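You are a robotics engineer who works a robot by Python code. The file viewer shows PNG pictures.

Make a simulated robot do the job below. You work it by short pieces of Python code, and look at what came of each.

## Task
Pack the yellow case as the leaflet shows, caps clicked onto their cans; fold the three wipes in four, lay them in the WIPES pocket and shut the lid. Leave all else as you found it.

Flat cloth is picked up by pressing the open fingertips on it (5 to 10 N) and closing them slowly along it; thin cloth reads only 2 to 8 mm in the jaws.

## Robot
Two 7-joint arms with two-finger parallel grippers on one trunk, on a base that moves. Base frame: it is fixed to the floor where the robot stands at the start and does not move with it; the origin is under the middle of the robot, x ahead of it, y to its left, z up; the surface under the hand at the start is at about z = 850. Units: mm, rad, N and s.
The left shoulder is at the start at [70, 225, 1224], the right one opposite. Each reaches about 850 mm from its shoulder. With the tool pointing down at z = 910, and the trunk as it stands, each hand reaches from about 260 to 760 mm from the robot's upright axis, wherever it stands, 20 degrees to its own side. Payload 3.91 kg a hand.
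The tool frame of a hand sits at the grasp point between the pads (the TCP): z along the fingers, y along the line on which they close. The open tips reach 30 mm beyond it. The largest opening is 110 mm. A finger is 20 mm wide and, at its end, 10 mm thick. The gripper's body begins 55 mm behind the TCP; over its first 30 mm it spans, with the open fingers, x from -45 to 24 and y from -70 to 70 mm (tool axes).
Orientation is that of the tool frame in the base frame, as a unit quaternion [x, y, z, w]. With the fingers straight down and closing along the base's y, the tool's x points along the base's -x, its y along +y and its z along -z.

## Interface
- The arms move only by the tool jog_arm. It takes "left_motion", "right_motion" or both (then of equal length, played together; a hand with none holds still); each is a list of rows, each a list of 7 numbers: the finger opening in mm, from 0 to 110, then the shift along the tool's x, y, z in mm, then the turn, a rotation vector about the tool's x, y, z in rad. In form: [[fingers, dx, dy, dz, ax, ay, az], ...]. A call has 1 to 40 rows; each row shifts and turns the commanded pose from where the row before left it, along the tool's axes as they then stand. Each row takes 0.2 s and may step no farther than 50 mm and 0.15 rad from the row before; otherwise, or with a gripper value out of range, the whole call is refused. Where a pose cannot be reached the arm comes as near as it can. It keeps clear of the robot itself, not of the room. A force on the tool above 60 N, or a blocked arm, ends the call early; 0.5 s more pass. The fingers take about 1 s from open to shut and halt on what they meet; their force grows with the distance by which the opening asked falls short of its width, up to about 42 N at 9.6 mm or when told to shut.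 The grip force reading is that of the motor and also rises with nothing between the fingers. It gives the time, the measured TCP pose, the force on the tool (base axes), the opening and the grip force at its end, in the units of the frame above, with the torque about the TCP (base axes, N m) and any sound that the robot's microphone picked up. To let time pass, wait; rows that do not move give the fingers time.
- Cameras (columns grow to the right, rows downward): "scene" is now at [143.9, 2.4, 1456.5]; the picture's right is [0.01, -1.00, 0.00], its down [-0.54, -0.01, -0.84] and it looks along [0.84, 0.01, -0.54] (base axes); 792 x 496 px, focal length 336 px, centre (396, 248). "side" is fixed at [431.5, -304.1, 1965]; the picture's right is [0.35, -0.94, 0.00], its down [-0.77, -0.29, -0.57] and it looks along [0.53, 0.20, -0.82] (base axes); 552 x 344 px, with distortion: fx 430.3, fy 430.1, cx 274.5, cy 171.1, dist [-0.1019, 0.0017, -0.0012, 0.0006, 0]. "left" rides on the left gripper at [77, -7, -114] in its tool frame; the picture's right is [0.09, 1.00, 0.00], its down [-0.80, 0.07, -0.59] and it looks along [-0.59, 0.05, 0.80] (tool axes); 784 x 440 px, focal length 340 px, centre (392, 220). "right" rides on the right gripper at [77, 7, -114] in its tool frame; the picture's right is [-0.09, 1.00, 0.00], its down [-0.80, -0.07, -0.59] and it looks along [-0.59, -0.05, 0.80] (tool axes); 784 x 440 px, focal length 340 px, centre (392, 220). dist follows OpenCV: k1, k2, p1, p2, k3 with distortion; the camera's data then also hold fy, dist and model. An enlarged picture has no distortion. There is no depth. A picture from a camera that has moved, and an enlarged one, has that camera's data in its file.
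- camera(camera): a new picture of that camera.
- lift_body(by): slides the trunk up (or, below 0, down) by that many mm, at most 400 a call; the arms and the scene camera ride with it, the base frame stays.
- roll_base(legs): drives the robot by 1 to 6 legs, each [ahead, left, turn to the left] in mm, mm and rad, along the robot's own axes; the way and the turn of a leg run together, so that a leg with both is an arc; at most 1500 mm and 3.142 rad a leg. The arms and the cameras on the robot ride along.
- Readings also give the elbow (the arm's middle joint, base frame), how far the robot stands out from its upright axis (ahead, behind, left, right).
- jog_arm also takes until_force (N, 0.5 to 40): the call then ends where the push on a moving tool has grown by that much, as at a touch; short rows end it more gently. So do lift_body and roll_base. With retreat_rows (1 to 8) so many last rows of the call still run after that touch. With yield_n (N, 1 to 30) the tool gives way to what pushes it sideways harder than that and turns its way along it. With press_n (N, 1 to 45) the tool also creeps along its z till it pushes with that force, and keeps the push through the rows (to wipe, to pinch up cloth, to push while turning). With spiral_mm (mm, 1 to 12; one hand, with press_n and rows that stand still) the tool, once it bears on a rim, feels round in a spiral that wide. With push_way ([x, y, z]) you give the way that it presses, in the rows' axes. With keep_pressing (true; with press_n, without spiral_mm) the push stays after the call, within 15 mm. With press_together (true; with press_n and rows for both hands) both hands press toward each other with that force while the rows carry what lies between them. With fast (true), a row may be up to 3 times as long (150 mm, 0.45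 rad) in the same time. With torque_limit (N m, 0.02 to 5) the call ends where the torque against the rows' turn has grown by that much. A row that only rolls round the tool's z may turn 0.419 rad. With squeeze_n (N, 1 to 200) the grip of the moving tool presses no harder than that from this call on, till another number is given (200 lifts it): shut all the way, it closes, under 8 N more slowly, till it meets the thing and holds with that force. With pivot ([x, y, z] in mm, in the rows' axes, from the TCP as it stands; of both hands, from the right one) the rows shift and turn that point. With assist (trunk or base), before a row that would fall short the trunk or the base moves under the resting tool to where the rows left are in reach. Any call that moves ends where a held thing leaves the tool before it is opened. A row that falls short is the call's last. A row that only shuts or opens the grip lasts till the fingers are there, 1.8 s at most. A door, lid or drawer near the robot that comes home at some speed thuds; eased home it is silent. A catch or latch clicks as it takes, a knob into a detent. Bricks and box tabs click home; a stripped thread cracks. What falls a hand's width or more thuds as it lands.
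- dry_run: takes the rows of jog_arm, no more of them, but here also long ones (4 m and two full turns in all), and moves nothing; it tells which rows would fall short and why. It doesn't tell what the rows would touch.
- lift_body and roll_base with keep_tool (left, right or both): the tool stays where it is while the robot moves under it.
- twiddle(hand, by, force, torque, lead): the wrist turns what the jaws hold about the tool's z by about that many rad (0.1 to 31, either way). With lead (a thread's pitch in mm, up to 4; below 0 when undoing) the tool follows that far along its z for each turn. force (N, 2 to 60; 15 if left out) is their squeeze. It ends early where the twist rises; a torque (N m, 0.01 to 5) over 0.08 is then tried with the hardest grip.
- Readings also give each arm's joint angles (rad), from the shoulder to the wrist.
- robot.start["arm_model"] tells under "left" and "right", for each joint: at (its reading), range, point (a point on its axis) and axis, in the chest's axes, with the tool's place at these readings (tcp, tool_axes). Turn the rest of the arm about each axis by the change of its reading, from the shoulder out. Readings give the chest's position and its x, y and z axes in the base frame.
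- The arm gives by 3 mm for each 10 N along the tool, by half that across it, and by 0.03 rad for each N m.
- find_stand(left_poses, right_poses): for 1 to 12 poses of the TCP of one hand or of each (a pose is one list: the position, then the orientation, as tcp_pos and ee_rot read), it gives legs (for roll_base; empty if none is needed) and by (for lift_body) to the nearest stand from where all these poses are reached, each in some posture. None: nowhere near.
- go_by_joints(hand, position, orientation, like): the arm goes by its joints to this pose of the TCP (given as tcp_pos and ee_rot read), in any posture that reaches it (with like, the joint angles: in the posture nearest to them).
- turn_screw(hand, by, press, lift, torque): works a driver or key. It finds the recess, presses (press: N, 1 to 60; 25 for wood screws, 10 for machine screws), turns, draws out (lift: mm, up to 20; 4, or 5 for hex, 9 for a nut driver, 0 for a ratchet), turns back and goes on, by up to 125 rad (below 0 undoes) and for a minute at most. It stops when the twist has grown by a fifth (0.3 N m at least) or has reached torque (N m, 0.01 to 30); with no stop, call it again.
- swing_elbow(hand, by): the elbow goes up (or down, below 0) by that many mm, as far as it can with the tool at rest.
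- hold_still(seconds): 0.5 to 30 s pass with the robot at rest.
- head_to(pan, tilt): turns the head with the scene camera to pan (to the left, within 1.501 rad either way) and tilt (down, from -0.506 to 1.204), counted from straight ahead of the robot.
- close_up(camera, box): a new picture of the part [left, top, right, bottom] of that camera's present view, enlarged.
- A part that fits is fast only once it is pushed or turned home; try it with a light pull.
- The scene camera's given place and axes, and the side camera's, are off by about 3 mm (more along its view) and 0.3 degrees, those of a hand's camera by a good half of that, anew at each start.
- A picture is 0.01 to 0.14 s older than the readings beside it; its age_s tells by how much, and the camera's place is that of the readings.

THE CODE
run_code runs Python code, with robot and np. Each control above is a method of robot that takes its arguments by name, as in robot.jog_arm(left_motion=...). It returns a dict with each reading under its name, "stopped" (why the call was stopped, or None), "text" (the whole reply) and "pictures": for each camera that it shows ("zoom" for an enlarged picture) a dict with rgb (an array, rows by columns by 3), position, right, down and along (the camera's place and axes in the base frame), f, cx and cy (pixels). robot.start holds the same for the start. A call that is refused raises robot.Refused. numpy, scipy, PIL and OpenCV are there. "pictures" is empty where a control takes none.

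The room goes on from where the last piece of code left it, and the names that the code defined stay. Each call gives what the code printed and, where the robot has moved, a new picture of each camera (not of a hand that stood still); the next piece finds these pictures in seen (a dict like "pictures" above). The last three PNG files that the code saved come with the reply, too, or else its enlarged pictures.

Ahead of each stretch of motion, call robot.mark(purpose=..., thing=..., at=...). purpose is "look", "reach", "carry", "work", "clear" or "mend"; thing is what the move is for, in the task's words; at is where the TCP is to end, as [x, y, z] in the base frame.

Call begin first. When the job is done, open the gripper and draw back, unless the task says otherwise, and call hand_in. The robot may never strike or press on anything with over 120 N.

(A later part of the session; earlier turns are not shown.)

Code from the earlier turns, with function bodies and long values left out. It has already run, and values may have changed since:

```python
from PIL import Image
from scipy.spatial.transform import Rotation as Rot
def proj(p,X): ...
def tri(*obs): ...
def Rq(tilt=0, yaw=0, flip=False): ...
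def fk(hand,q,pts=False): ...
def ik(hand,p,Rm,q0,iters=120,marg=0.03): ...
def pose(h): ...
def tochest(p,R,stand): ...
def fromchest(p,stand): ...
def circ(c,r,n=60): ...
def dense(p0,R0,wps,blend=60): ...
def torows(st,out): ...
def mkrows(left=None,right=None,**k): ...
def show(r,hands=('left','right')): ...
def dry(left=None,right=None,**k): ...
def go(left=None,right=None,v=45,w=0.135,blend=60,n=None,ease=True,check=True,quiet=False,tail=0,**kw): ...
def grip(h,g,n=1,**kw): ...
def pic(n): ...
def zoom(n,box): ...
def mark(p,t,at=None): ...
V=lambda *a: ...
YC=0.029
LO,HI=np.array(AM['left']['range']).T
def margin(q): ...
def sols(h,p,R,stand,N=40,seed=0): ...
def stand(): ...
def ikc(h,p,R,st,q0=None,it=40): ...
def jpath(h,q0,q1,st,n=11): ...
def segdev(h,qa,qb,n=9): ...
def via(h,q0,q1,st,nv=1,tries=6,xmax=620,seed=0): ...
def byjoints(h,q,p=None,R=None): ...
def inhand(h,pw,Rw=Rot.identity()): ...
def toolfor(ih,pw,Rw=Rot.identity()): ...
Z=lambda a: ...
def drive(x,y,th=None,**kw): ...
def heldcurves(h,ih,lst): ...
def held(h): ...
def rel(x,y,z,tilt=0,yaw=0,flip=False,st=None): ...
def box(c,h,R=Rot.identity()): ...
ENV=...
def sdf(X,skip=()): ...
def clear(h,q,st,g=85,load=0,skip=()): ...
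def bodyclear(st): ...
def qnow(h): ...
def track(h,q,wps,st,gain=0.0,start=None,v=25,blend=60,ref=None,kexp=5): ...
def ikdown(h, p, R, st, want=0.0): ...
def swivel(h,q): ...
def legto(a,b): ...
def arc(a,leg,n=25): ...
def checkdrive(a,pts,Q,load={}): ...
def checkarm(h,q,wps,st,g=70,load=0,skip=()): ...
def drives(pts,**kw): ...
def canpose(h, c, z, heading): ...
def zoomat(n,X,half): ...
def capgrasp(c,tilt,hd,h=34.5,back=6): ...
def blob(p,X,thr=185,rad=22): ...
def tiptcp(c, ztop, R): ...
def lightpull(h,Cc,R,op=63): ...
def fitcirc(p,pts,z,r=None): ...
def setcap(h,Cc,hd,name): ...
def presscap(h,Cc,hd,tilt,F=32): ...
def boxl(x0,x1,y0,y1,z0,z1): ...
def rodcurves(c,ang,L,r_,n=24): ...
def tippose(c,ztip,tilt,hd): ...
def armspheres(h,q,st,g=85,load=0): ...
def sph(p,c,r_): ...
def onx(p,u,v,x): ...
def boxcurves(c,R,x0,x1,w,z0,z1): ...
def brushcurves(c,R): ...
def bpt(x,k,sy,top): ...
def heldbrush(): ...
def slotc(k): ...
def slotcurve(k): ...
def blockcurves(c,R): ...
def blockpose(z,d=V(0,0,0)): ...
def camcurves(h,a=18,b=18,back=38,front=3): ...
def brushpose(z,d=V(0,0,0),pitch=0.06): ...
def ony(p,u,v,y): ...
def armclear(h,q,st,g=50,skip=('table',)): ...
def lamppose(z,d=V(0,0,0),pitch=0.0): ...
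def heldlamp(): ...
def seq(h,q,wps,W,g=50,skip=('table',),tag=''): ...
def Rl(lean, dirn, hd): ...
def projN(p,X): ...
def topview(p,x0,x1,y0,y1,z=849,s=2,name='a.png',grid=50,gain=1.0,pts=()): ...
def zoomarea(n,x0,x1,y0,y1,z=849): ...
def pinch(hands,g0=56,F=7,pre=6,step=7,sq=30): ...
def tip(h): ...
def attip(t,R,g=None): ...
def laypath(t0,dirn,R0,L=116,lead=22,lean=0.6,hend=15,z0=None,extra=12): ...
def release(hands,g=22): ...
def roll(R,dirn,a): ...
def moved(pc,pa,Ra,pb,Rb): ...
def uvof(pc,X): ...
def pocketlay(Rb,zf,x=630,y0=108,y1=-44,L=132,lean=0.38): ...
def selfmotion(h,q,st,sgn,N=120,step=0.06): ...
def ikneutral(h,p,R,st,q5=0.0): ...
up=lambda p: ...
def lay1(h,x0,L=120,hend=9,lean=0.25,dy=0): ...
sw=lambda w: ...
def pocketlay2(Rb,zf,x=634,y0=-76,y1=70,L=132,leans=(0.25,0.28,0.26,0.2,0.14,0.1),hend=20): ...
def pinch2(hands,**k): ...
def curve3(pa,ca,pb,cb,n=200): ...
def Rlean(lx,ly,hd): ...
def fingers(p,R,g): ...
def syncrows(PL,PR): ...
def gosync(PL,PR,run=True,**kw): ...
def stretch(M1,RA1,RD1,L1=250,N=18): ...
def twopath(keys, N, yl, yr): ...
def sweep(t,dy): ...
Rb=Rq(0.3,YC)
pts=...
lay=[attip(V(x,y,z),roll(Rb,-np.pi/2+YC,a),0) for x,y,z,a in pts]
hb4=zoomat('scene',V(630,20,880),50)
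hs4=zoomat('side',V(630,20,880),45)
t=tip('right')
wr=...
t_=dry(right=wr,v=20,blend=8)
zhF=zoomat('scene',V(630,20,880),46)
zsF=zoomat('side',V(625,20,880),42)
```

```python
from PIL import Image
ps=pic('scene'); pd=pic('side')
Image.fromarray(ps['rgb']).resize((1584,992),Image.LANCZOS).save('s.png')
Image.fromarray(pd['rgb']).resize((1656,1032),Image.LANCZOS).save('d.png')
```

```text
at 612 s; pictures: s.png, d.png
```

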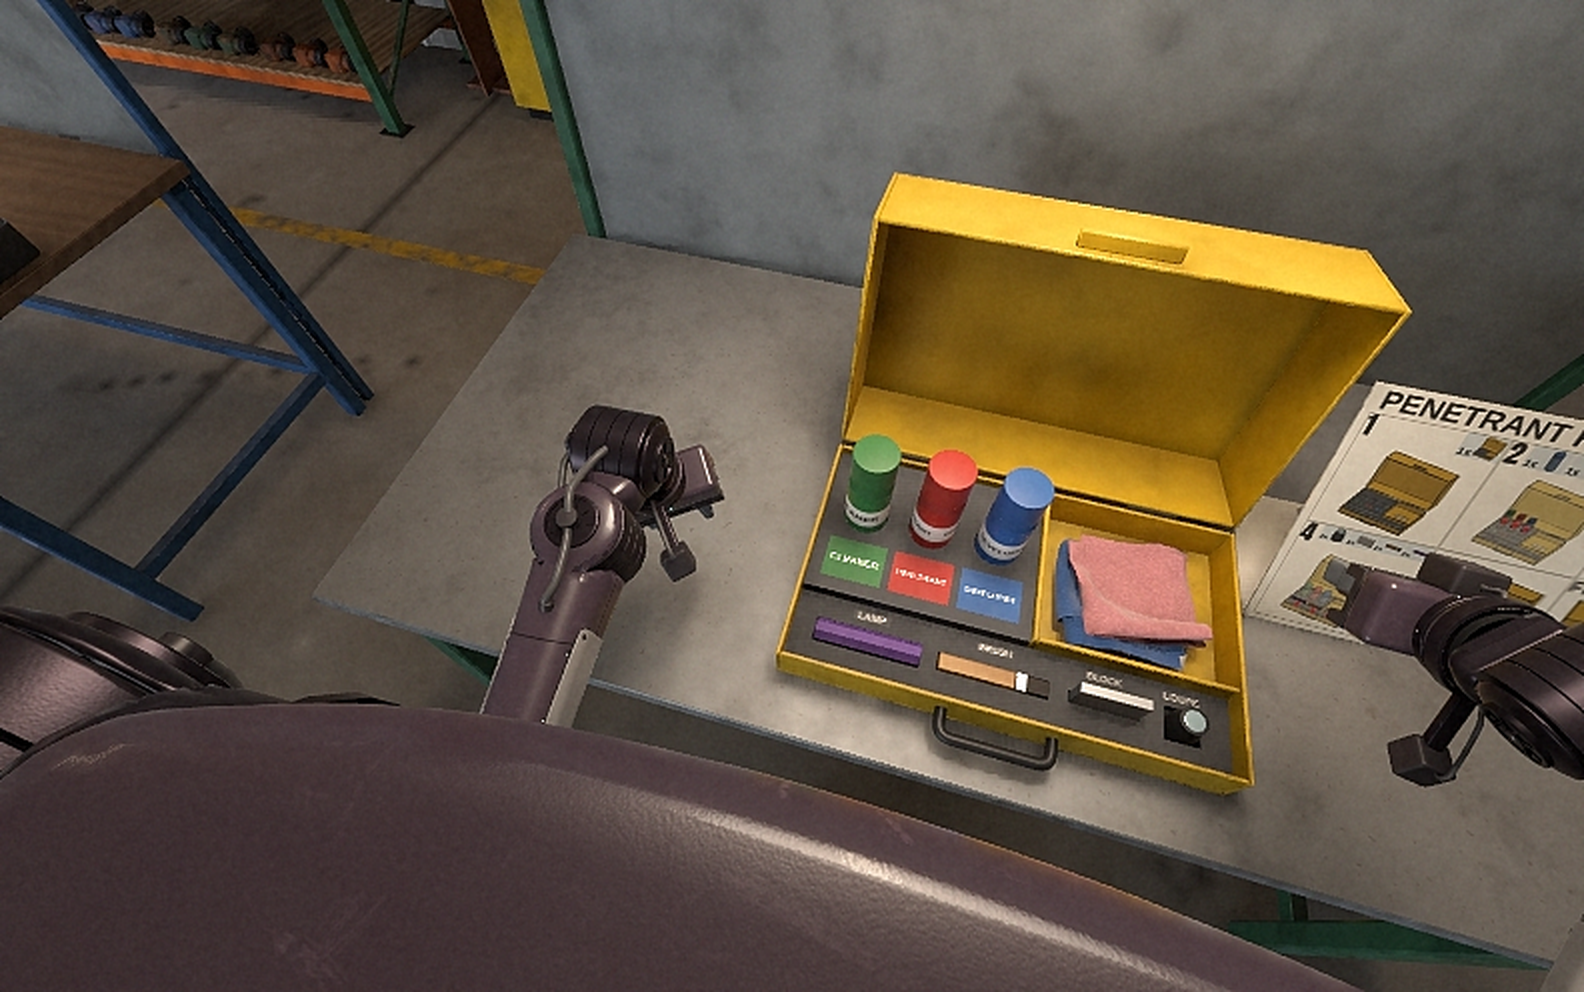

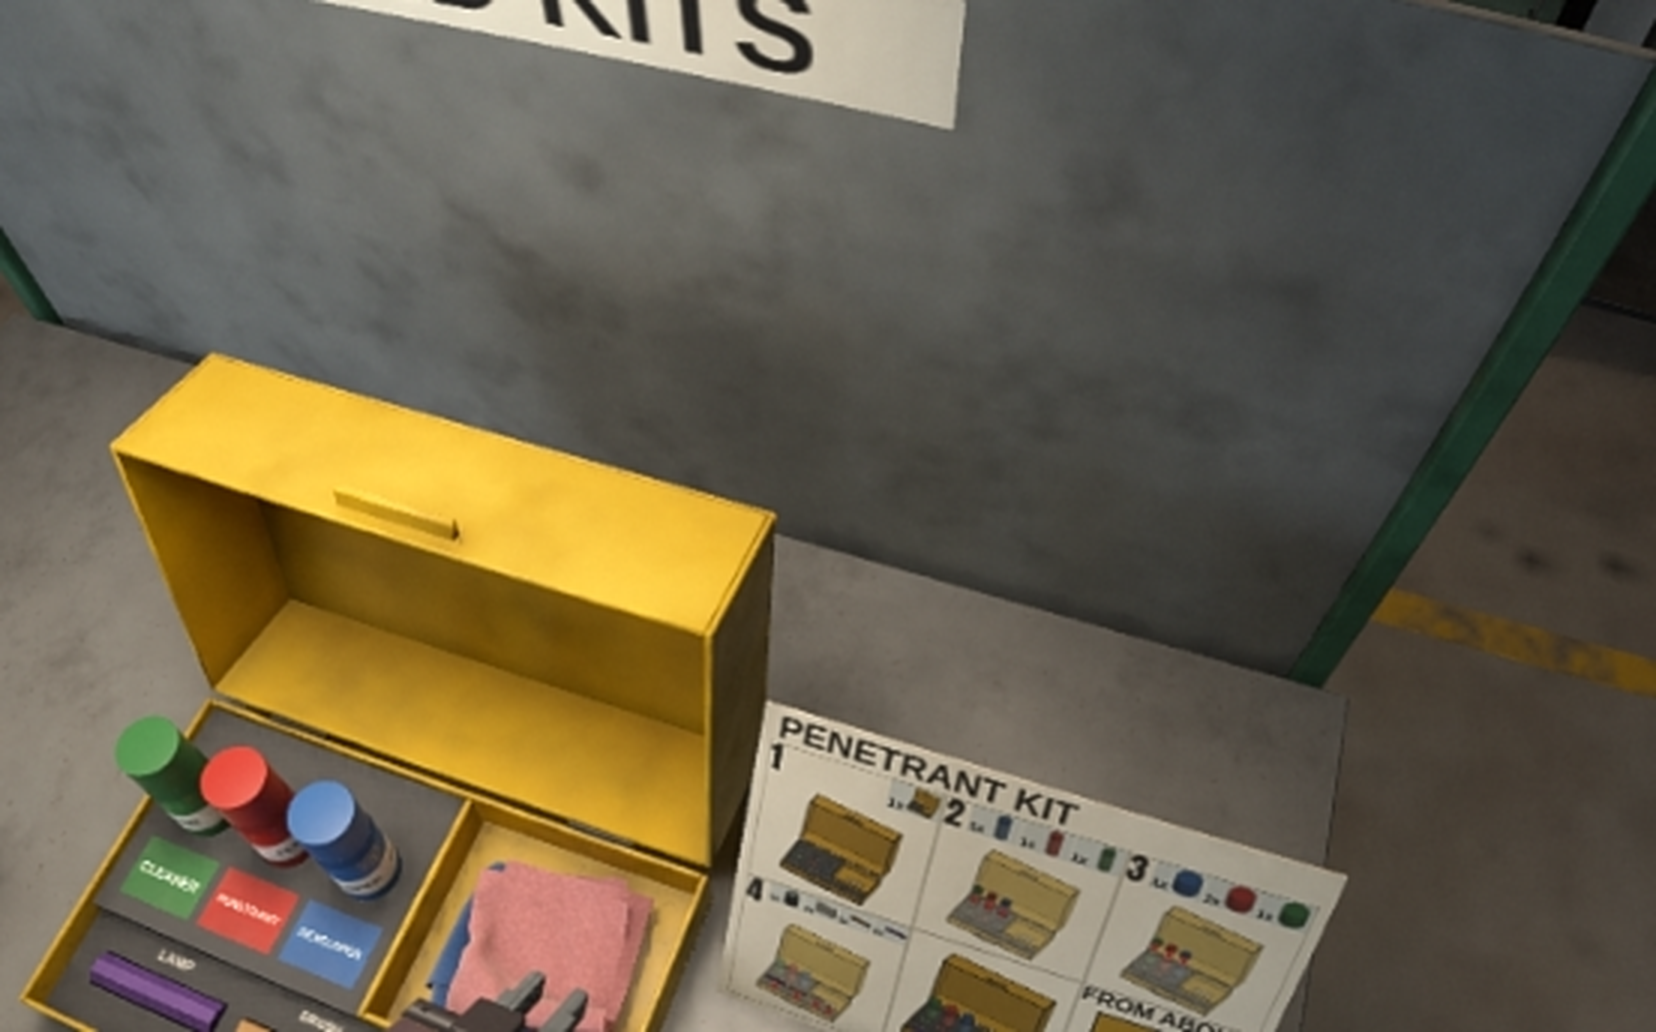

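```python
za=zoomat('scene',V(812,163,1205),45); zb=zoomat('side',V(812,163,1205),30)
Image.fromarray(za['rgb']).save('a.png');Image.fromarray(zb['rgb']).save('b.png')
zc=zoomat('side',V(740,-60,905),30);Image.fromarray(zc['rgb']).save('c.png')
print(za['rgb'].shape,zb['rgb'].shape)
print(ENV)
```

```text
(496, 792, 3) (347, 552, 3)
{'table': (array([742., 195., 830.]), array([372., 795.,  18.]), array([[ 1., -0.,  0.],
       [ 0.,  1.,  0.],
       [ 0.,  0.,  1.]])), 'board': (array([1143.,  203.,  900.]), array([ 28., 787., 900.]), array([[ 1., -0.,  0.],
       [ 0.,  1.,  0.],
       [ 0.,  0.,  1.]])), 'leaflet': (array([ 748., -333.,  980.]), array([  8., 213., 152.]), array([[ 0.9, -0. ,  0.5],
       [ 0. ,  1. ,  0. ],
       [-0.5, -0. ,  0.9]])), 'lid': (array([ 825.,  162., 1043.]), array([ 63., 249., 152.]), array([[ 1. , -0. ,  0.2],
       [ 0. ,  1. ,  0. ],
       [-0.2,  0. ,  1. ]])), 'case': (array([580., 156., 878.]), array([150., 249.,  30.]), array([[ 1., -0.,  0.],
       [ 0.,  1.,  0.],
       [ 0.,  0.,  1.]])), 'legR': (array([ 755., -550.,  250.]), array([345.,  24., 250.]), array([[ 1., -0.,  0.],
       [ 0.,  1.,  0.],
       [ 0.,  0.,  1.]])), 'post': (array([1148., -549.,  900.]), array([ 21.,  21., 900.]), array([[ 1., -0.,  0.],
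       [ 0.,  1.,  0.],
       [ 0.,  0.,  1.]])), 'cans': (array([635., 268., 945.]), array([ 27., 110.,  85.]), array([[ 1., -0.,  0.],
       [ 0.,  1.,  0.],
       [ 0.,  0.,  1.]]))}
at 612 s; pictures: a.png, b.png, c.png
```

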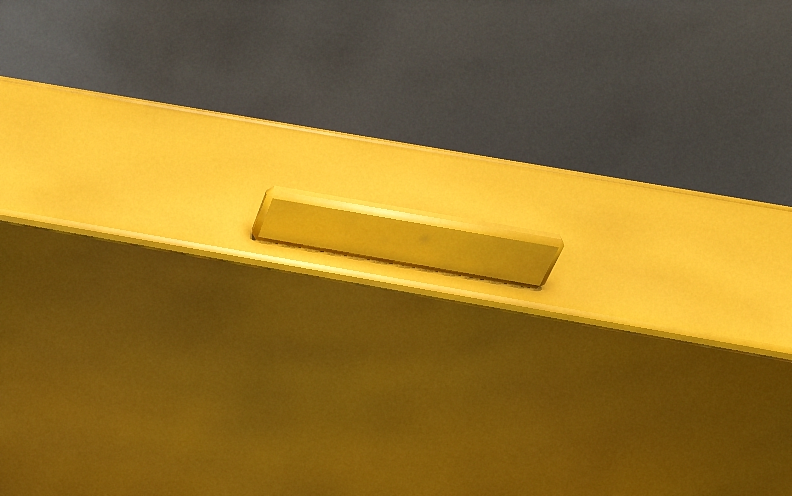

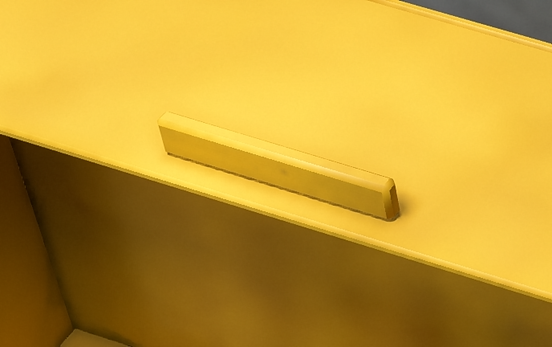

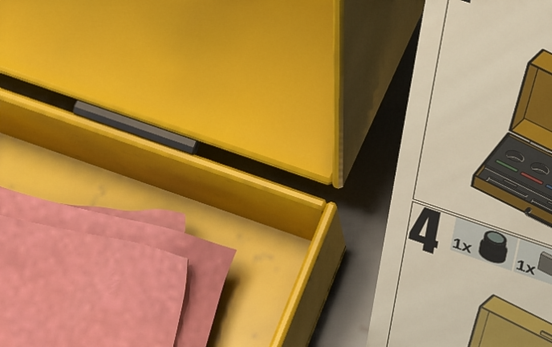

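```python
np.set_printoptions(precision=1,suppress=True)
print('tab base L',tri((za,254,238),(zb,168,154)))
print('tab base R',tri((za,541,286),(zb,387,220)))
print('tab top front L',tri((za,272,197),(zb,159,123)))
print('tab top front R',tri((za,558,247),(zb,383,190)))
print('tab top back L',tri((za,273,186),(zb,167,112)))
print('tab top back R',tri((za,562,238),(zb,391,178)))
# lid corners
cs={'FL':V(787,407,1206),'FR':V(804,-83,1204),'BL':V(912,414,1180),'BR':V(925,-85,1181),'HL':V(728,409,908),'HR':V(740,-89,908),'CL':V(423,400,907)}
ZZ={}
from PIL import ImageDraw
W=Image.new('RGB',(400*4,250*4))
for i,(k,X) in enumerate(cs.items()):
    for j,c in enumerate(('scene','side')):
        z=zoomat(c,X,16 if c=='scene' else 14);ZZ[k,c]=z
        im=Image.fromarray(z['rgb']).resize((400,250),Image.LANCZOS);d=ImageDraw.Draw(im)
        u,v=proj(z,X)*400/z['rgb'].shape[1];d.ellipse([u-2,v-2,u+2,v+2],outline=(255,0,255));d.text((3,3),k+c,fill=(255,255,255))
        W.paste(im,(400*((i%2)*2+j),250*(i//2)))
W.save('a.png')
```

```text
tab base L (array([ 807. ,  211.6, 1202.5]), [0.2, 0.2])
tab base R (array([ 808. ,  114.4, 1205.1]), [0.7, 0.7])
tab top front L (array([ 809.9,  211.4, 1218.3]), [1.0, 1.0])
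tab top front R (array([ 812.6,  115.1, 1218.1]), [1.1, 1.1])
tab top back L (array([ 815.6,  211.5, 1218.5]), [0.7, 0.7])
tab top back R (array([ 817.7,  114.2, 1218.8]), [1.5, 1.5])
at 612 s; pictures: a.png
```

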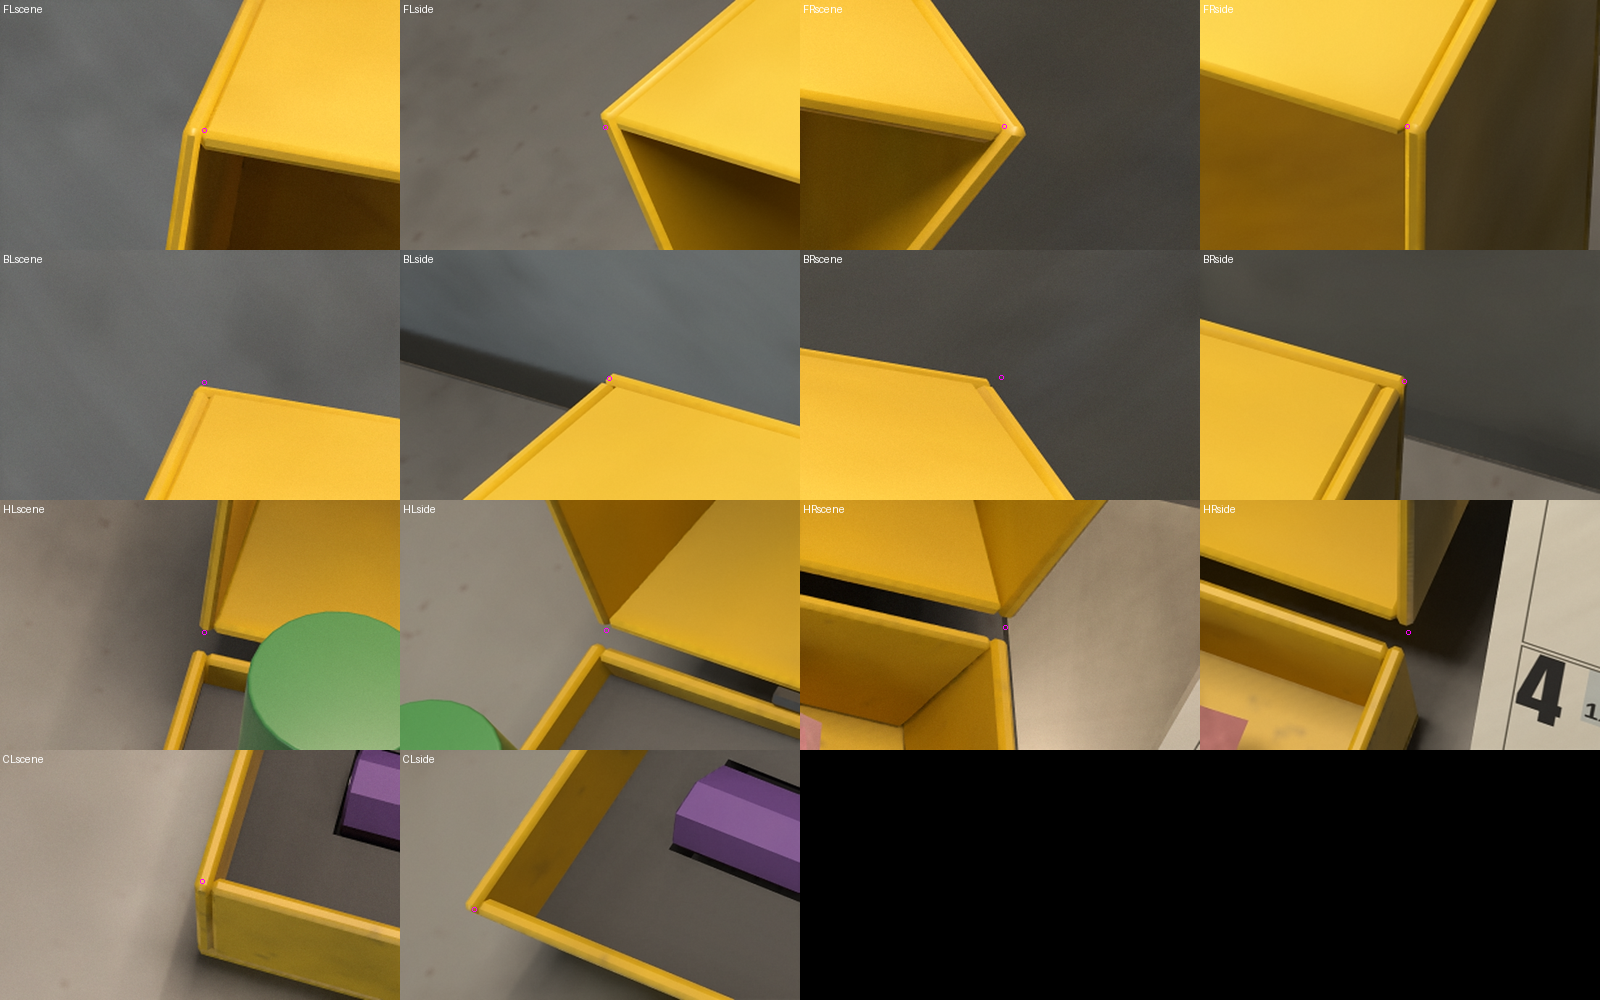

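```python
def T2(k,a,b):
    s=ZZ[k,'scene'];d=ZZ[k,'side'];fs=s['rgb'].shape[1]/400;fd=d['rgb'].shape[1]/400
    return tri((s,a[0]*fs,a[1]*fs),(d,b[0]*fd,b[1]*fd))
P={}
for nm,k,a,b in[('FL','FL',(190,130),(205,116)),('FR','FR',(218,130),(220,129)),('BL','BL',(202,137),(211,126)),('BR','BR',(188,131),(203,129)),('HLl','HL',(205,130),(205,124)),('HLc','HL',(199,154),(198,147)),('HRl','HR',(209,116),(208,123)),('HRc','HR',(200,141),(197,149)),('CL','CL',(201,138),(71,157))]:
    P[nm],e=T2(k,a,b);print(nm,P[nm],e)
F=(P['FL']+P['FR'])/2;B=(P['BL']+P['BR'])/2;Hl=(P['HLl']+P['HRl'])/2;Hc=(P['HLc']+P['HRc'])/2
print(F,B,Hl,Hc)
print('angle',np.degrees(np.arctan2(F[2]-Hl[2],-(F[0]-Hl[0]))),np.linalg.norm(F-Hl),np.linalg.norm(F-B), 'yaw',np.arctan2(P['FR'][0]-P['FL'][0],P['FL'][1]-P['FR'][1]),np.arctan2(P['HRc'][0]-P['HLc'][0],P['HLc'][1]-P['HRc'][1]))
```

```text
FL [ 791.2  411.8 1203.1] [0.7, 0.7]
FR [ 804.3  -86.1 1203.7] [0.2, 0.2]
BL [ 913.7  415.2 1178. ] [0.5, 0.5]
BR [ 926.9  -83.7 1178.3] [0.2, 0.2]
HLl [728.9 409.5 909.2] [0.6, 0.6]
HLc [722.1 409.5 904.5] [0.8, 0.8]
HRl [741.8 -88.3 911.5] [0.2, 0.2]
HRc [734.7 -87.6 907.2] [0.1, 0.1]
CL [422.2 400.5 907.2] [1.3, 1.3]
[ 797.7  162.9 1203.4] [ 920.3  165.7 1178.1] [735.3 160.6 910.3] [728.4 161.  905.9]
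angle 102.0238923078078 299.6508188097825 125.15719073052716 yaw 0.02638932062527084 0.025468697128685117
at 612 s; pictures: none, as the robot has not moved
```

```python
YL=0.026; HG=V(733.5,161,906.5); TH0=np.radians(102)
def lidR(th): return Z(YL)*Rot.from_euler('y',th)     # lid frame: -x toward the front, z up when shut
def lidP(th,r,y,h): return HG+lidR(th).apply([-r,y,h])
print('tab check',lidP(TH0,304,0,10),lidP(TH0,320,0,14),lidP(TH0,304,0,0),lidP(TH0,304,0,125))
def tabpose(th,lean,flip,y=0,gap=3,pitch=0,h=14):
    # lean>0: fingers point toward -y (hand comes from the left)
    z=V(np.cos(lean),-np.sin(lean),0); yy=V(0,0,1)*(1 if flip else -1)
    R=Rot.from_matrix(np.c_[np.cross(yy,z),yy,z])
    R=Rot.from_rotvec(np.cross([0,0,1],z)*pitch)*R
    tipc=V(-(304+gap+10*abs(np.sin(lean))),y,h)
    p=tipc-R.apply([0,0,30])
    return HG+lidR(th).apply(p),lidR(th)*R
def setlid(th):
    ENV['lid']=(lidP(th,154,0,62.5),V(150,249,62.5),lidR(th).as_matrix())
print(stand(),LO,HI)
T,RR,Ps,Ax=fk('left',qnow('left'),True);print(Ps,T,[np.linalg.norm(Ps[i+1]-Ps[i]) for i in range(6)],np.linalg.norm(T-Ps[6]))
print(fromchest(Ps[1],stand()))
for fl in(0,1):print(fl,tabpose(0,1.0,fl)[1].apply([1,0,0]))
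```

```text
tab check [ 806.5  162.9 1201.8] [ 813.7  163.1 1216.6] [ 796.7  162.6 1203.9] [ 918.9  165.8 1177.9]
(65.2, 295.7, 0.004, 1435.3) [-1.2 -0.4 -2.6  0.  -1.5 -2.  -3. ] [3.  2.6 2.6 2.5 1.5 2.  3. ]
[[  66.2  154.     0.5]
 [  66.2  224.     0.6]
 [  47.9  220.   -87.4]
 [  24.7  212.3 -297. ]
 [ 306.5  238.7 -257.8]
 [ 379.8  243.4 -242.4]
 [ 396.3  243.4 -294.8]] [ 437.   243.2 -423.6] [np.float64(70.000071428535), np.float64(89.96827218525428), np.float64(210.97682337166796), np.float64(285.70211759803243), np.float64(75.012332319426), np.float64(55.001454526221345)] 135.00237034956086
[ 138.5  523.  1435.9]
0 [-0.8 -0.6  0. ]
1 [0.8 0.6 0. ]
at 612 s; pictures: none, as the robot has not moved
```

```python
def selfc(h,q,st,g=20):
    # rough clearance of forearm/hand to column and torso
    X,r_=armspheres(h,q,st,g);X=np.array([Z(-st[2]).apply(x-V(st[0],st[1],0)) for x in X]);X=X[3:];r_=r_[3:]
    dcol=np.hypot(X[:,0]+66,X[:,1])-75
    d=np.abs(X-V(0,0,st[3]-130))-V(130,130,230);dt=np.linalg.norm(np.maximum(d,0),axis=1)+np.minimum(d.max(1),0)
    return round(float(min((dcol-r_).min(),(dt-r_).min())))
def runarc(h,q,st,lean,flip,y,pf=lambda th:0):
    Q=[];worst=0;cl=(999,);sc=999
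    for th in np.linspace(TH0,0,26):
        p,R=tabpose(th,lean,flip,y,pitch=pf(th));pc,Rc=tochest(p,R,st)
        q,e,a=ik(h,pc,Rc,q,30,0.05);worst=max(worst,e,a*300);Q.append(q)
        if worst>15:return None
        setlid(th);X,r_=armspheres(h,q,st,12);D=sdf(X[:-6]);k=min(D,key=lambda k:(D[k]-r_[:-6]).min());cl=min(cl,(round(float((D[k]-r_[:-6]).min())),k,round(np.degrees(th))));sc=min(sc,selfc(h,q,st))
    setlid(TH0)
    return np.array(Q),worst,cl,sc
import time;t0=time.time()
res=[]
for h,sg,fl in(('left',1,0),('right',-1,1)):
  for bx in(65.2,130,190):
    for lean in(0.7,0.85,1.0):
        st=(bx,295.7,0.004,1435.3)
        p,R=tabpose(TH0,sg*lean,fl,sg*30)
        S=sols(h,p,R,st,N=14)
        best=None
        for q,m,e in S[:6]:
            o=runarc(h,q,st,sg*lean,fl,sg*30)
            if o:
                mm=min(margin(x) for x in o[0])
                if best is None or mm>best[0]:best=(mm,o)
        print(h,bx,lean,len(S),None if not best else (round(best[0],2),round(best[1][1],1),best[1][2],best[1][3],np.round(best[1][0][0],2).tolist(),np.round(best[1][0][-1],2).tolist()))
print(time.time()-t0)
```

```text
left 65.2 0.7 0 None
left 65.2 0.85 0 None
left 65.2 1.0 0 None
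left 130 0.7 0 None
left 130 0.85 6 None
left 130 1.0 7 None
left 190 0.7 4 None
left 190 0.85 5 None
left 190 1.0 6 None
right 65.2 0.7 0 None
right 65.2 0.85 0 None
right 65.2 1.0 0 None
right 130 0.7 6 None
right 130 0.85 6 None
right 130 1.0 8 None
right 190 0.7 5 None
right 190 0.85 5 None
right 190 1.0 5 None
4.29093861579895
at 612 s; pictures: none, as the robot has not moved
```

```python
np.set_printoptions(precision=2,suppress=True)
for h,sg,fl,st in(('left',1,0,(190,295.7,0.004,1435.3)),('right',-1,1,(190,295.7,0.004,1435.3))):
  for lean in(0.5,1.0):
    print(h,lean)
    for d in(102,85,70,50,30,15,0):
        p,R=tabpose(np.radians(d),sg*lean,fl,sg*30)
        S=sols(h,p,R,st,N=20)
        print('  ',d,p.round(),len(S),[(round(s[1],2),s[0].round(2).tolist()) for s in S[:2]])
```

```text
left 0.5
   102 [ 816.  208. 1234.] 6 [(0.09, [1.7, -0.31, -2.27, 0.32, -0.99, 1.23, -2.04]), (0.09, [1.7, -0.31, -2.27, 0.32, -0.99, 1.23, -2.04])]
   85 [ 717.  205. 1245.] 4 [(0.2, [1.52, 0.25, -1.36, 1.42, -1.26, 0.04, -1.98]), (0.11, [1.43, 0.22, -1.23, 1.39, -1.36, -0.06, -2.03])]
   70 [ 630.  203. 1229.] 7 [(0.28, [2.33, 0.09, -2.29, 2.02, -0.33, -0.02, -1.28]), (0.26, [1.45, 0.36, -1.4, 1.93, -1.2, -0.36, -1.76])]
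   50 [ 526.  200. 1175.] 6 [(0.27, [0.62, 0.3, -1.17, 2.24, -1.18, -1.34, -2.28]), (0.26, [1.8, 0.03, -1.95, 2.26, -1.05, -0.88, -1.17])]
   30 [ 447.  198. 1088.] 5 [(0.4, [-0.75, 0.13, -1.01, 2.12, 0.54, -0.2, 1.32]), (0.35, [-0.8, 0.1, -0.97, 2.12, 0.48, -0.19, 1.29])]
   15 [ 409.  197. 1008.] 3 [(0.45, [-0.7, 0.17, -0.99, 1.74, 0.5, 0.32, 1.44]), (0.26, [-0.89, 0.02, -0.73, 1.76, 0.16, 0.37, 1.24])]
   0 [394. 197. 920.] 3 [(0.33, [-0.65, -0.07, -0.66, 1.19, 0.07, 0.9, 1.2]), (0.27, [-0.68, -0.13, -0.52, 1.19, -0.18, 0.9, 1.02])]
left 1.0
   102 [ 815.  218. 1228.] 8 [(0.63, [1.52, 0.23, -1.69, 0.92, -0.69, 0.82, -1.96]), (0.56, [1.46, 0.19, -1.52, 0.84, -0.91, 0.75, -2.15])]
   85 [ 717.  216. 1238.] 6 [(0.61, [1.72, 0.53, -1.96, 1.67, -0.25, 0.37, -1.79]), (0.46, [1.07, 0.46, -1.02, 1.57, -1.01, 0.09, -2.28])]
   70 [ 632.  214. 1223.] 9 [(0.51, [0.83, 0.61, -1.0, 2.01, -0.84, -0.22, -2.41]), (0.45, [0.66, 0.49, -0.77, 1.99, -1.02, -0.3, -2.51])]
   50 [ 530.  211. 1170.] 6 [(0.25, [-0.3, 0.1, -0.4, 2.26, -0.92, -0.7, 2.67]), (0.18, [1.61, 0.53, -2.39, 2.29, 0.43, -0.54, -2.65])]
   30 [ 452.  209. 1084.] 6 [(0.04, [1.03, 0.38, -2.52, 2.09, 1.13, -0.47, 2.66]), (0.03, [2.94, 2.48, 2.02, 2.15, 0.16, -0.18, 2.12])]
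   15 [ 415.  208. 1006.] 3 [(0.61, [-0.54, 0.43, -0.83, 1.83, -0.07, 0.25, 1.63]), (0.04, [0.69, 0.28, -2.52, 1.69, 1.32, -0.24, 2.42])]
   0 [401. 208. 920.] 3 [(0.69, [-0.41, 0.29, -0.86, 1.36, -0.12, 0.68, 1.37]), (0.13, [0.33, 0.2, -2.32, 1.1, 1.33, 0.11, 2.41])]
right 0.5
   102 [ 819.  119. 1234.] 4 [(0.13, [1.8, 0.2, -2.37, 0.58, -1.34, 1.28, -2.74]), (0.1, [1.79, 0.18, -2.38, 0.55, -1.36, 1.3, -2.77])]
   85 [ 719.  116. 1245.] 9 [(0.32, [1.81, 0.96, -1.76, 1.68, -1.15, 0.45, -2.35]), (0.18, [-0.97, 2.27, 0.87, 1.74, -0.81, 0.6, -2.19])]
   70 [ 632.  114. 1229.] 11 [(0.28, [2.01, 1.33, -2.01, 2.23, -0.9, 0.15, -2.31]), (0.27, [-0.69, 1.91, 0.62, 2.24, -0.72, 0.19, -2.25])]
   50 [ 528.  111. 1175.] 0 []
   30 [ 449.  109. 1088.] 5 [(0.03, [-0.94, -0.37, 0.68, 2.37, -1.29, -0.08, 1.81]), (0.03, [-1.12, -0.1, 0.49, 2.4, -0.96, 0.01, 1.87])]
   15 [ 412.  108. 1008.] 5 [(0.17, [2.28, 2.1, 2.39, 1.98, 0.76, 0.47, 2.15]), (0.12, [-0.93, -0.29, 0.62, 1.92, -1.24, 0.29, 1.3])]
   0 [397. 108. 920.] 4 [(0.3, [-0.85, 0.37, -0.14, 1.45, -0.28, 1.02, 1.45]), (0.14, [-0.69, -0.01, 0.45, 1.24, -1.33, 0.7, 0.78])]
right 1.0
   102 [ 818.  108. 1228.] 8 [(0.48, [1.69, 0.59, -2.08, 0.87, -0.72, 1.33, -2.27]), (0.43, [1.71, 0.62, -2.13, 0.92, -0.57, 1.33, -2.13])]
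   85 [ 720.  105. 1238.] 7 [(0.42, [1.89, 1.09, -2.15, 1.64, -0.49, 0.89, -2.26]), (0.38, [1.25, 1.08, -1.23, 1.54, -1.09, 0.72, -2.6])]
   70 [ 635.  103. 1223.] 7 [(0.29, [0.33, 1.33, -0.39, 2.0, -0.9, 0.54, -2.71]), (0.28, [0.29, 1.3, -0.34, 1.99, -0.94, 0.53, -2.73])]
   50 [ 533.  101. 1170.] 10 [(0.21, [-0.78, 2.36, -0.52, 2.27, 0.93, 0.38, -2.75]), (0.11, [-0.56, 0.68, 0.52, 2.24, -1.27, 0.28, 2.89])]
   30 [ 455.   98. 1084.] 5 [(0.22, [-0.85, 0.38, 0.51, 2.1, -1.25, 0.37, 2.06]), (0.05, [-1.11, 0.79, 0.35, 2.15, -0.67, 0.54, 2.25])]
   15 [ 418.   98. 1006.] 6 [(0.33, [2.64, 1.86, 2.2, 1.84, 0.49, 0.79, 2.33]), (0.22, [-0.82, 0.37, 0.35, 1.74, -1.24, 0.55, 1.48])]
   0 [403.  97. 920.] 6 [(0.64, [-0.51, 0.86, -0.69, 1.39, 0.02, 1.13, 1.79]), (0.24, [2.73, 2.24, 2.21, 1.37, 0.39, 1.12, 2.04])]
at 612 s; pictures: none, as the robot has not moved
```

```python
t0=time.time();res=[]
for h,sg,fl,bys in(('left',1,1,(295.7,200,400)),('right',-1,0,(295.7,200,100)),('right',1,1,(600,700)),('right',1,0,(600,700))):
  for by in bys:
   for bx in(130,200):
    for lean in(0.55,0.75):
        st=(bx,by,0.004,1435.3)
        p,R=tabpose(TH0,sg*lean,fl,sg*30)
        S=sols(h,p,R,st,N=14)
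        best=None
        for q,m,e in S[:6]:
            o=runarc(h,q,st,sg*lean,fl,sg*30)
            if o:
                mm=min(margin(x) for x in o[0])
                if best is None or mm>best[0]:best=(mm,o)
        print(h,fl,bx,by,lean,len(S),None if not best else (round(best[0],2),round(best[1][1],1),best[1][2],best[1][3],np.round(best[1][0][0],2).tolist(),np.round(best[1][0][-1],2).tolist()))
print(time.time()-t0)
```

```text
left 1 130 295.7 0.55 0 None
left 1 130 295.7 0.75 0 None
left 1 200 295.7 0.55 1 None
left 1 200 295.7 0.75 1 None
left 1 130 200 0.55 2 (0.05, np.float64(0.2), (19, 'table', 0), -51, [1.62, -0.15, -2.52, 0.21, -0.37, 1.48, 1.49], [0.07, 0.31, -1.88, 1.11, 1.42, 0.18, -0.81])
left 1 130 200 0.75 2 None
left 1 200 200 0.55 0 None
left 1 200 200 0.75 0 None
left 1 130 400 0.55 0 None
left 1 130 400 0.75 0 None
left 1 200 400 0.55 0 None
left 1 200 400 0.75 0 None
right 0 130 295.7 0.55 2 None
right 0 130 295.7 0.75 3 None
right 0 200 295.7 0.55 0 None
right 0 200 295.7 0.75 0 None
right 0 130 200 0.55 1 None
right 0 130 200 0.75 2 None
right 0 200 200 0.55 0 None
right 0 200 200 0.75 0 None
right 0 130 100 0.55 0 None
right 0 130 100 0.75 2 None
right 0 200 100 0.55 1 None
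right 0 200 100 0.75 0 None
right 1 130 600 0.55 2 None
right 1 130 600 0.75 5 None
right 1 200 600 0.55 3 None
right 1 200 600 0.75 4 None
right 1 130 700 0.55 0 None
right 1 130 700 0.75 5 None
right 1 200 700 0.55 4 (0.05, np.float64(13.7), (19, 'table', 0), -64, [0.96, 0.54, -0.34, 0.99, -0.0, -1.96, 1.24], [-0.6, -0.15, 0.87, 1.28, -0.43, 0.86, 1.61])
right 1 200 700 0.75 4 None
right 0 130 600 0.55 4 None
right 0 130 600 0.75 6 None
right 0 200 600 0.55 0 None
right 0 200 600 0.75 1 None
right 0 130 700 0.55 0 None
right 0 130 700 0.75 7 (0.05, np.float64(0.2), (6, 'table', 0), 149, [1.32, 0.37, -0.68, 0.38, -0.27, -1.66, -1.57], [-0.5, 0.45, -0.44, 1.11, 1.33, 0.14, -0.47])
right 0 200 700 0.55 3 (0.05, np.float64(13.7), (11, 'table', 0), -64, [0.96, 0.53, -0.34, 0.99, -0.0, -1.96, -1.9], [-0.6, -0.15, 0.87, 1.28, -0.43, 0.86, -1.53])
right 0 200 700 0.75 5 (0.05, np.float64(7.8), (6, 'table', 0), 14, [0.94, 0.61, -0.6, 1.09, 0.15, -1.96, -1.93], [-0.7, -0.06, 0.41, 1.34, 0.51, 0.75, -0.98])
8.539900064468384
at 612 s; pictures: none, as the robot has not moved
```

```python
np.set_printoptions(precision=1,suppress=True)
z1=zoomat('side',tip('right'),22);Image.fromarray(z1['rgb']).resize((1104,694),Image.LANCZOS).save('a.png')
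z2=zoomat('scene',tip('right'),30);Image.fromarray(z2['rgb']).save('b.png')
z3=zoomat('side',V(812,114,1210),10);Image.fromarray(z3['rgb']).resize((1104,694),Image.LANCZOS).save('c.png')
```

```text
at 612 s; pictures: a.png, b.png, c.png
```

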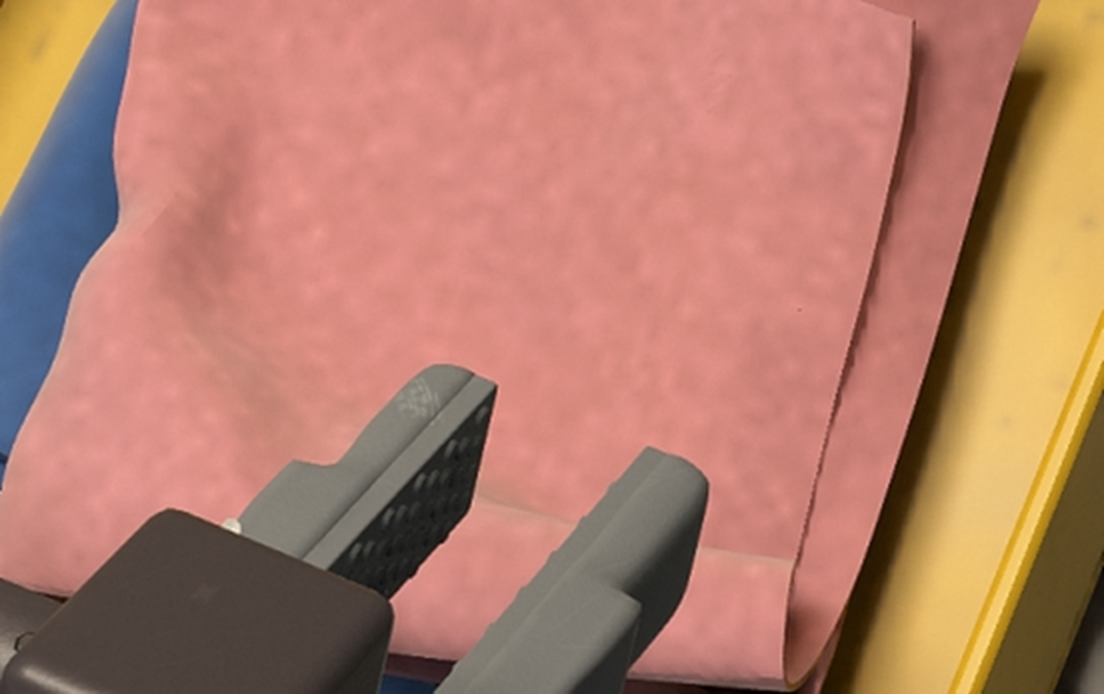

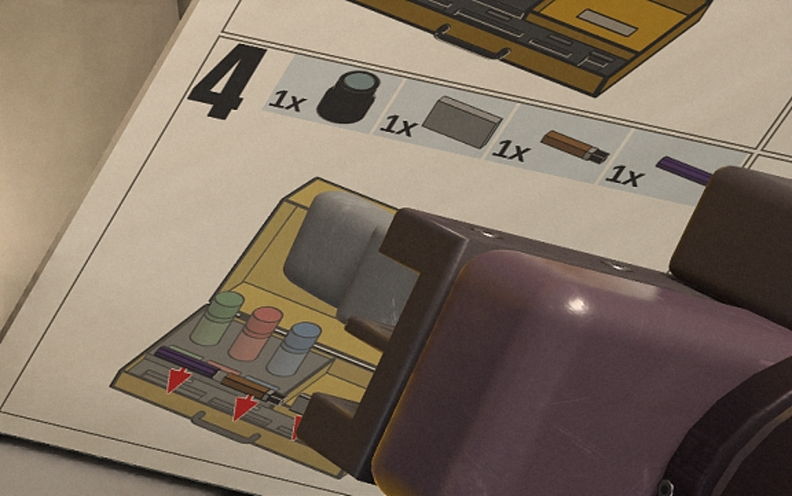

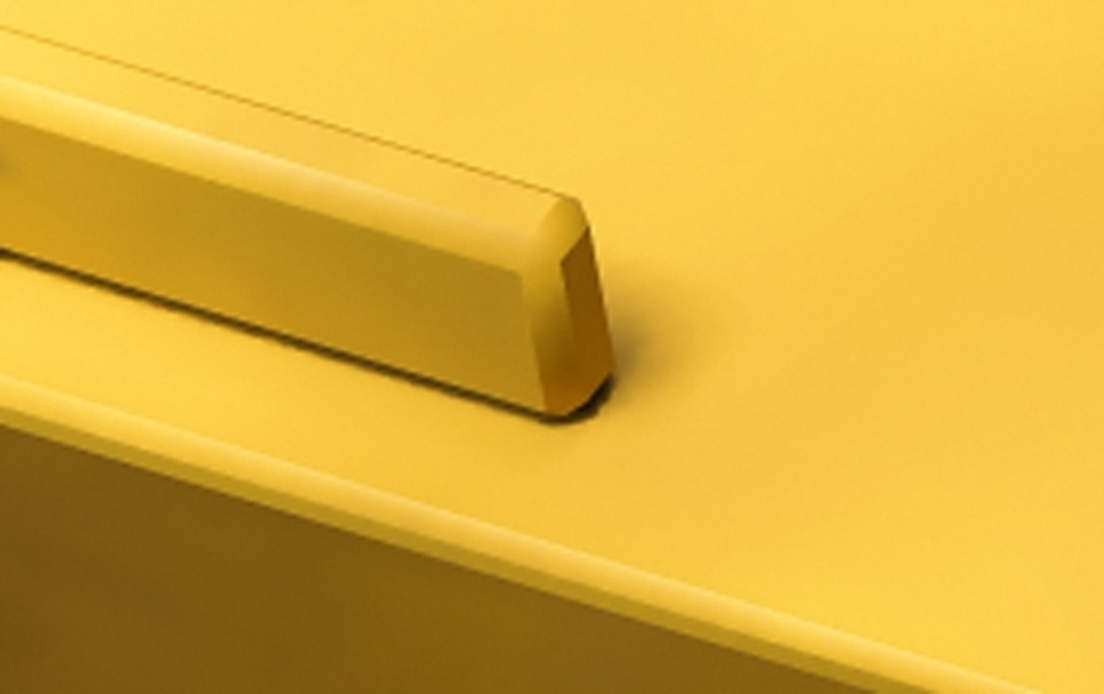

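```python
uu,ww=np.meshgrid(np.arange(10.25,18,.5),np.arange(.25,17,.5));TB=np.c_[uu.ravel(),ww.ravel()]
def evolve(t,a0,a1,n=40):
    t=np.array(t,float);out=[]
    for a in np.linspace(a0,a1,n+1):
        z=np.array([np.sin(a),-np.cos(a)]);x=np.array([np.cos(a),np.sin(a)])
        d=TB-t;m=(d@z<0)&(abs(d@x)<10);c=TB[m].mean(0)
        out.append((a,*t,m.sum()*.25,t[1]-10*abs(np.sin(a)),*c))
        da=(a1-a0)/n;t=c+np.array([[np.cos(da),-np.sin(da)],[np.sin(da),np.cos(da)]])@(t-c)
    return np.array(out)
np.set_printoptions(precision=2,suppress=True,linewidth=150)
for t0_,a0,a1 in(((20,11),1.05,-0.5),((18,11),1.05,-0.5),((17,10.5),1.05,-0.5),((19,12),1.05,-0.5),((18,10),0.85,-0.5)):
    print(t0_,a0);print(evolve(t0_,a0,a1)[::8])
def endpose(th,tilt,tu,tw,y=0,g=None):
    return attip(lidP(th,304+tw,y,tu),Rq(tilt,YL),g)
def arcw(t0,t1,tip0=(18,11),n=12):
    a0=t0-(np.pi/2-TH0);a1=t1-np.pi/2;E=evolve(tip0,a0,a1,n*4)[::4]
    return [endpose(th,t,e[1],e[2]) for th,t,e in zip(np.linspace(TH0,0,n+1),np.linspace(t0,t1,n+1),E)]
for t0_,t1_ in((0.6,0.9),(0.7,0.9),(0.8,0.9),(0.8,1.1),(0.9,1.1),(0.7,1.25)):
    A=arcw(t0_,t1_);pre=(A[0][0]-A[0][1].apply([0,0,70]),A[0][1],110)
    wps=[(V(600,40,1230),Rq(0.85,0.0),80),pre]+A
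    rows=torows(pose('right'),[(w[0],w[1],110) for w in wps])
    print(t0_,t1_,robot.dry_run(right_motion=rows)['text'])
```

```text
(20, 11) 1.05
[[  1.05  20.    11.   102.5    2.33  13.94  10.53]
 [  0.74  19.83   9.11  99.75   2.37  13.79  10.68]
 [  0.43  19.03   7.34  95.5    3.17  13.79  10.98]
 [  0.12  17.63   5.94  92.     4.75  13.93  11.24]
 [ -0.19  15.84   5.09  92.5    3.2   14.09  11.21]
 [ -0.5   13.93   4.87  97.25   0.07  14.24  10.86]]
(18, 11) 1.05
[[ 1.05 18.   11.   93.25  2.33 13.55 10.88]
 [ 0.74 17.76  9.64 86.5   2.89 13.55 11.38]
 [ 0.43 16.93  8.48 79.    4.31 13.76 12.01]
 [ 0.12 15.66  7.71 76.    6.51 13.92 12.24]
 [-0.19 14.19  7.42 76.5   5.53 14.11 12.21]
 [-0.5  12.76  7.64 80.5   2.85 14.28 11.89]]
(17, 10.5) 1.05
[[ 1.05 17.   10.5  89.    1.83 13.34 10.95]
 [ 0.74 16.58  9.43 79.5   2.69 13.51 11.81]
 [ 0.43 15.63  8.65 73.    4.48 13.74 12.38]
 [ 0.12 14.36  8.28 70.    7.08 13.94 12.62]
 [-0.19 13.01  8.38 70.5   6.49 14.12 12.58]
 [-0.5  11.82  8.94 74.    4.15 14.33 12.28]]
(19, 12) 1.05
[[ 1.05 19.   12.   91.    3.33 13.73 11.15]
 [ 0.74 18.97 10.34 87.25  3.6  13.64 11.4 ]
 [ 0.43 18.34  8.78 81.5   4.61 13.76 11.85]
 [ 0.12 17.15  7.56 78.5   6.36 13.94 12.09]
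 [-0.19 15.62  6.82 78.75  4.93 14.11 12.07]
 [-0.5  13.98  6.63 83.    1.83 14.28 11.73]]
(18, 10) 0.85
[[ 0.85 18.   10.   90.75  2.49 13.55 11.1 ]
 [ 0.58 17.48  8.87 83.25  3.39 13.67 11.69]
 [ 0.31 16.54  7.98 78.75  4.92 13.83 12.05]
 [ 0.04 15.34  7.42 76.5   7.02 13.98 12.22]
 [-0.23 14.02  7.25 78.    4.97 14.13 12.11]
 [-0.5  12.76  7.47 81.75  2.67 14.29 11.81]]
0.6 0.9 right hand would fall short: row 14, 15 (row 14: joint 3, 7 at its end (1 is at the shoulder); short by 36.0 mm and 0.017 rad; another posture of the arm reaches the last pose; with assist the robot looks for a place from which the rows are in reach)
0.7 0.9 right hand would fall short: row 14, 15 (row 14: joint 3, 7 at its end (1 is at the shoulder); short by 36.0 mm and 0.017 rad; another posture of the arm reaches the last pose; with assist the robot looks for a place from which the rows are in reach)
0.8 0.9 right hand would fall short: row 14, 15 (row 14: joint 3, 7 at its end (1 is at the shoulder); short by 48.0 mm and 0.017 rad; another posture of the arm reaches the last pose; with assist the robot looks for a place from which the rows are in reach)
0.8 1.1 right hand would fall short: row 13, 14, 15 (row 13: joint 3, 7 at its end (1 is at the shoulder); short by 36.0 mm and 0.017 rad; another posture of the arm reaches the last pose; with assist the robot looks for a place from which the rows are in reach)
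0.9 1.1 right hand would fall short: row 13, 14, 15 (row 13: joint 3, 7 at its end (1 is at the shoulder); short by 45.0 mm and 0.017 rad; another posture of the arm reaches the last pose; with assist the robot looks for a place from which the rows are in reach)
0.7 1.25 right hand would fall short: row 12, 13, 14, 15 (row 12: joint 3, 7 at its end (1 is at the shoulder); short by 12.0 mm and 0.017 rad; another posture of the arm reaches the last pose; with assist the robot looks for a place from which the rows are in reach)
at 612 s; pictures: scene, side
```

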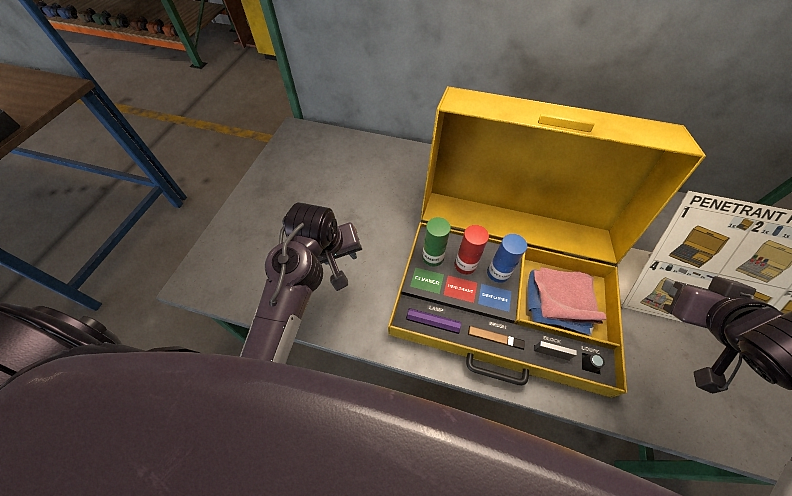

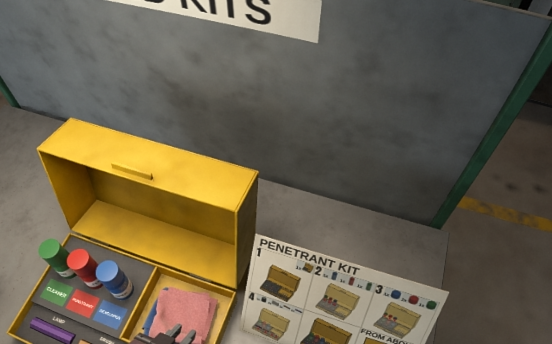

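```python
def emul(h,wps,st):
    s0=stand();out=[]
    for w in wps:
        p=Z(-st[2]).apply(w[0]-V(st[0],st[1],st[3]));R=Z(-st[2])*w[1]
        out.append((Z(s0[2]).apply(p)+V(s0[0],s0[1],s0[3]),Z(s0[2])*R,110))
    t=robot.dry_run(**{h+'_motion':torows(pose(h),out)})['text']
    return t.replace('; with assist the robot looks for a place from which the rows are in reach','').replace(' hand would fall short','')[:170]
def plan(t0_,t1_,via):
    A=arcw(t0_,t1_);pre=(A[0][0]-A[0][1].apply([0,0,70]),A[0][1],110)
    return [via,pre]+A
s0=stand()
wps=plan(0.6,0.9,(V(600,40,1230),Rq(0.85,0.0),80))
Q,wst=track('right',qnow('right'),wps,s0);print(wst);print(Q[::4])
for st in[(65,296,0,1435),(20,296,0,1435),(65,380,0,1435),(20,380,0,1435),(65,296,0,1380),(65,380,0,1380),(65,450,0,1435),(65,296,0.3,1435),(65,296,-0.3,1435)]:
    for tt in((0.6,0.75),(0.7,0.9)):
        print(st,tt,emul('right',plan(*tt,(V(600,60,1230),Rq(0.85,0.0),80)),st))
```

```text
27.99794664556508
[[-0.12  0.28  0.5   2.13 -1.16 -0.97  0.98]
 [ 0.17  0.46  0.19  2.14 -1.42 -1.09  1.53]
 [ 0.97  0.84 -0.73  1.89 -1.42 -0.81  2.18]
 [ 1.39  0.58 -1.08  1.43 -1.42 -0.64  2.19]
 [ 1.38  0.44 -1.15  1.18 -1.26 -0.63  2.02]
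 [ 1.31  0.66 -1.14  1.71 -1.42 -0.7   2.38]
 [ 1.35  0.82 -1.34  2.11 -1.42 -0.77  2.7 ]
 [ 1.22  0.89 -1.5   2.34 -1.37 -1.05  2.85]
 [ 1.64  0.69 -2.45  2.37 -0.5  -1.31  2.69]
 [ 1.36  0.4  -2.52  2.13 -0.56 -1.51  2.95]]
(65, 296, 0, 1435) (0.6, 0.75) every row is in reach
(65, 296, 0, 1435) (0.7, 0.9) right: row 14, 15 (row 14: joint 3, 7 at its end (1 is at the shoulder); short by 36.0 mm and 0.017 rad; another posture of the arm reaches the last pose)
(20, 296, 0, 1435) (0.6, 0.75) every row is in reach
(20, 296, 0, 1435) (0.7, 0.9) every row is in reach
(65, 380, 0, 1435) (0.6, 0.75) every row is in reach
(65, 380, 0, 1435) (0.7, 0.9) every row is in reach
(20, 380, 0, 1435) (0.6, 0.75) every row is in reach
(20, 380, 0, 1435) (0.7, 0.9) every row is in reach
(65, 296, 0, 1380) (0.6, 0.75) right: row 10, 11, 12, 13 (row 10: joint 5, 7 at its end (1 is at the shoulder); short by 36.0 mm and 0.017 rad; another posture of the arm reaches the last pose)
(65, 296, 0, 1380) (0.7, 0.9) right: row 9, 10, 11, 12, 15 (row 9: joint 5, 7 at its end (1 is at the shoulder); short by 8.0 mm and 0.0 rad; another posture of the arm reaches the last pose)
(65, 380, 0, 1380) (0.6, 0.75) right: row 11, 12, 13 (row 11: joint 4 at its end (1 is at the shoulder); short by 21.0 mm and 0.0 rad; another posture of the arm reaches the last pose)
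(65, 380, 0, 1380) (0.7, 0.9) right: row 10, 11, 12, 13, 14, 15 (row 10: joint 4 at its end (1 is at the shoulder); short by 8.0 mm and 0.0 rad; another posture of the arm reaches the last pose)
(65, 450, 0, 1435) (0.6, 0.75) every row is in reach
(65, 450, 0, 1435) (0.7, 0.9) every row is in reach
(65, 296, 0.3, 1435) (0.6, 0.75) right: row 10, 11, 12, 13, 14, 15 (row 10: joint 4, 5, 7 at its end (1 is at the shoulder); short by 34.0 mm and 0.017 rad; another posture of the arm reaches the last po
(65, 296, 0.3, 1435) (0.7, 0.9) right: row 9, 10, 11, 12, 13, 14, 15 (row 9: joint 4, 5, 7 at its end (1 is at the shoulder); short by 7.0 mm and 0.0 rad; another posture of the arm reaches the last pos
(65, 296, -0.3, 1435) (0.6, 0.75) every row is in reach
(65, 296, -0.3, 1435) (0.7, 0.9) every row is in reach
at 612 s; pictures: scene, side
```

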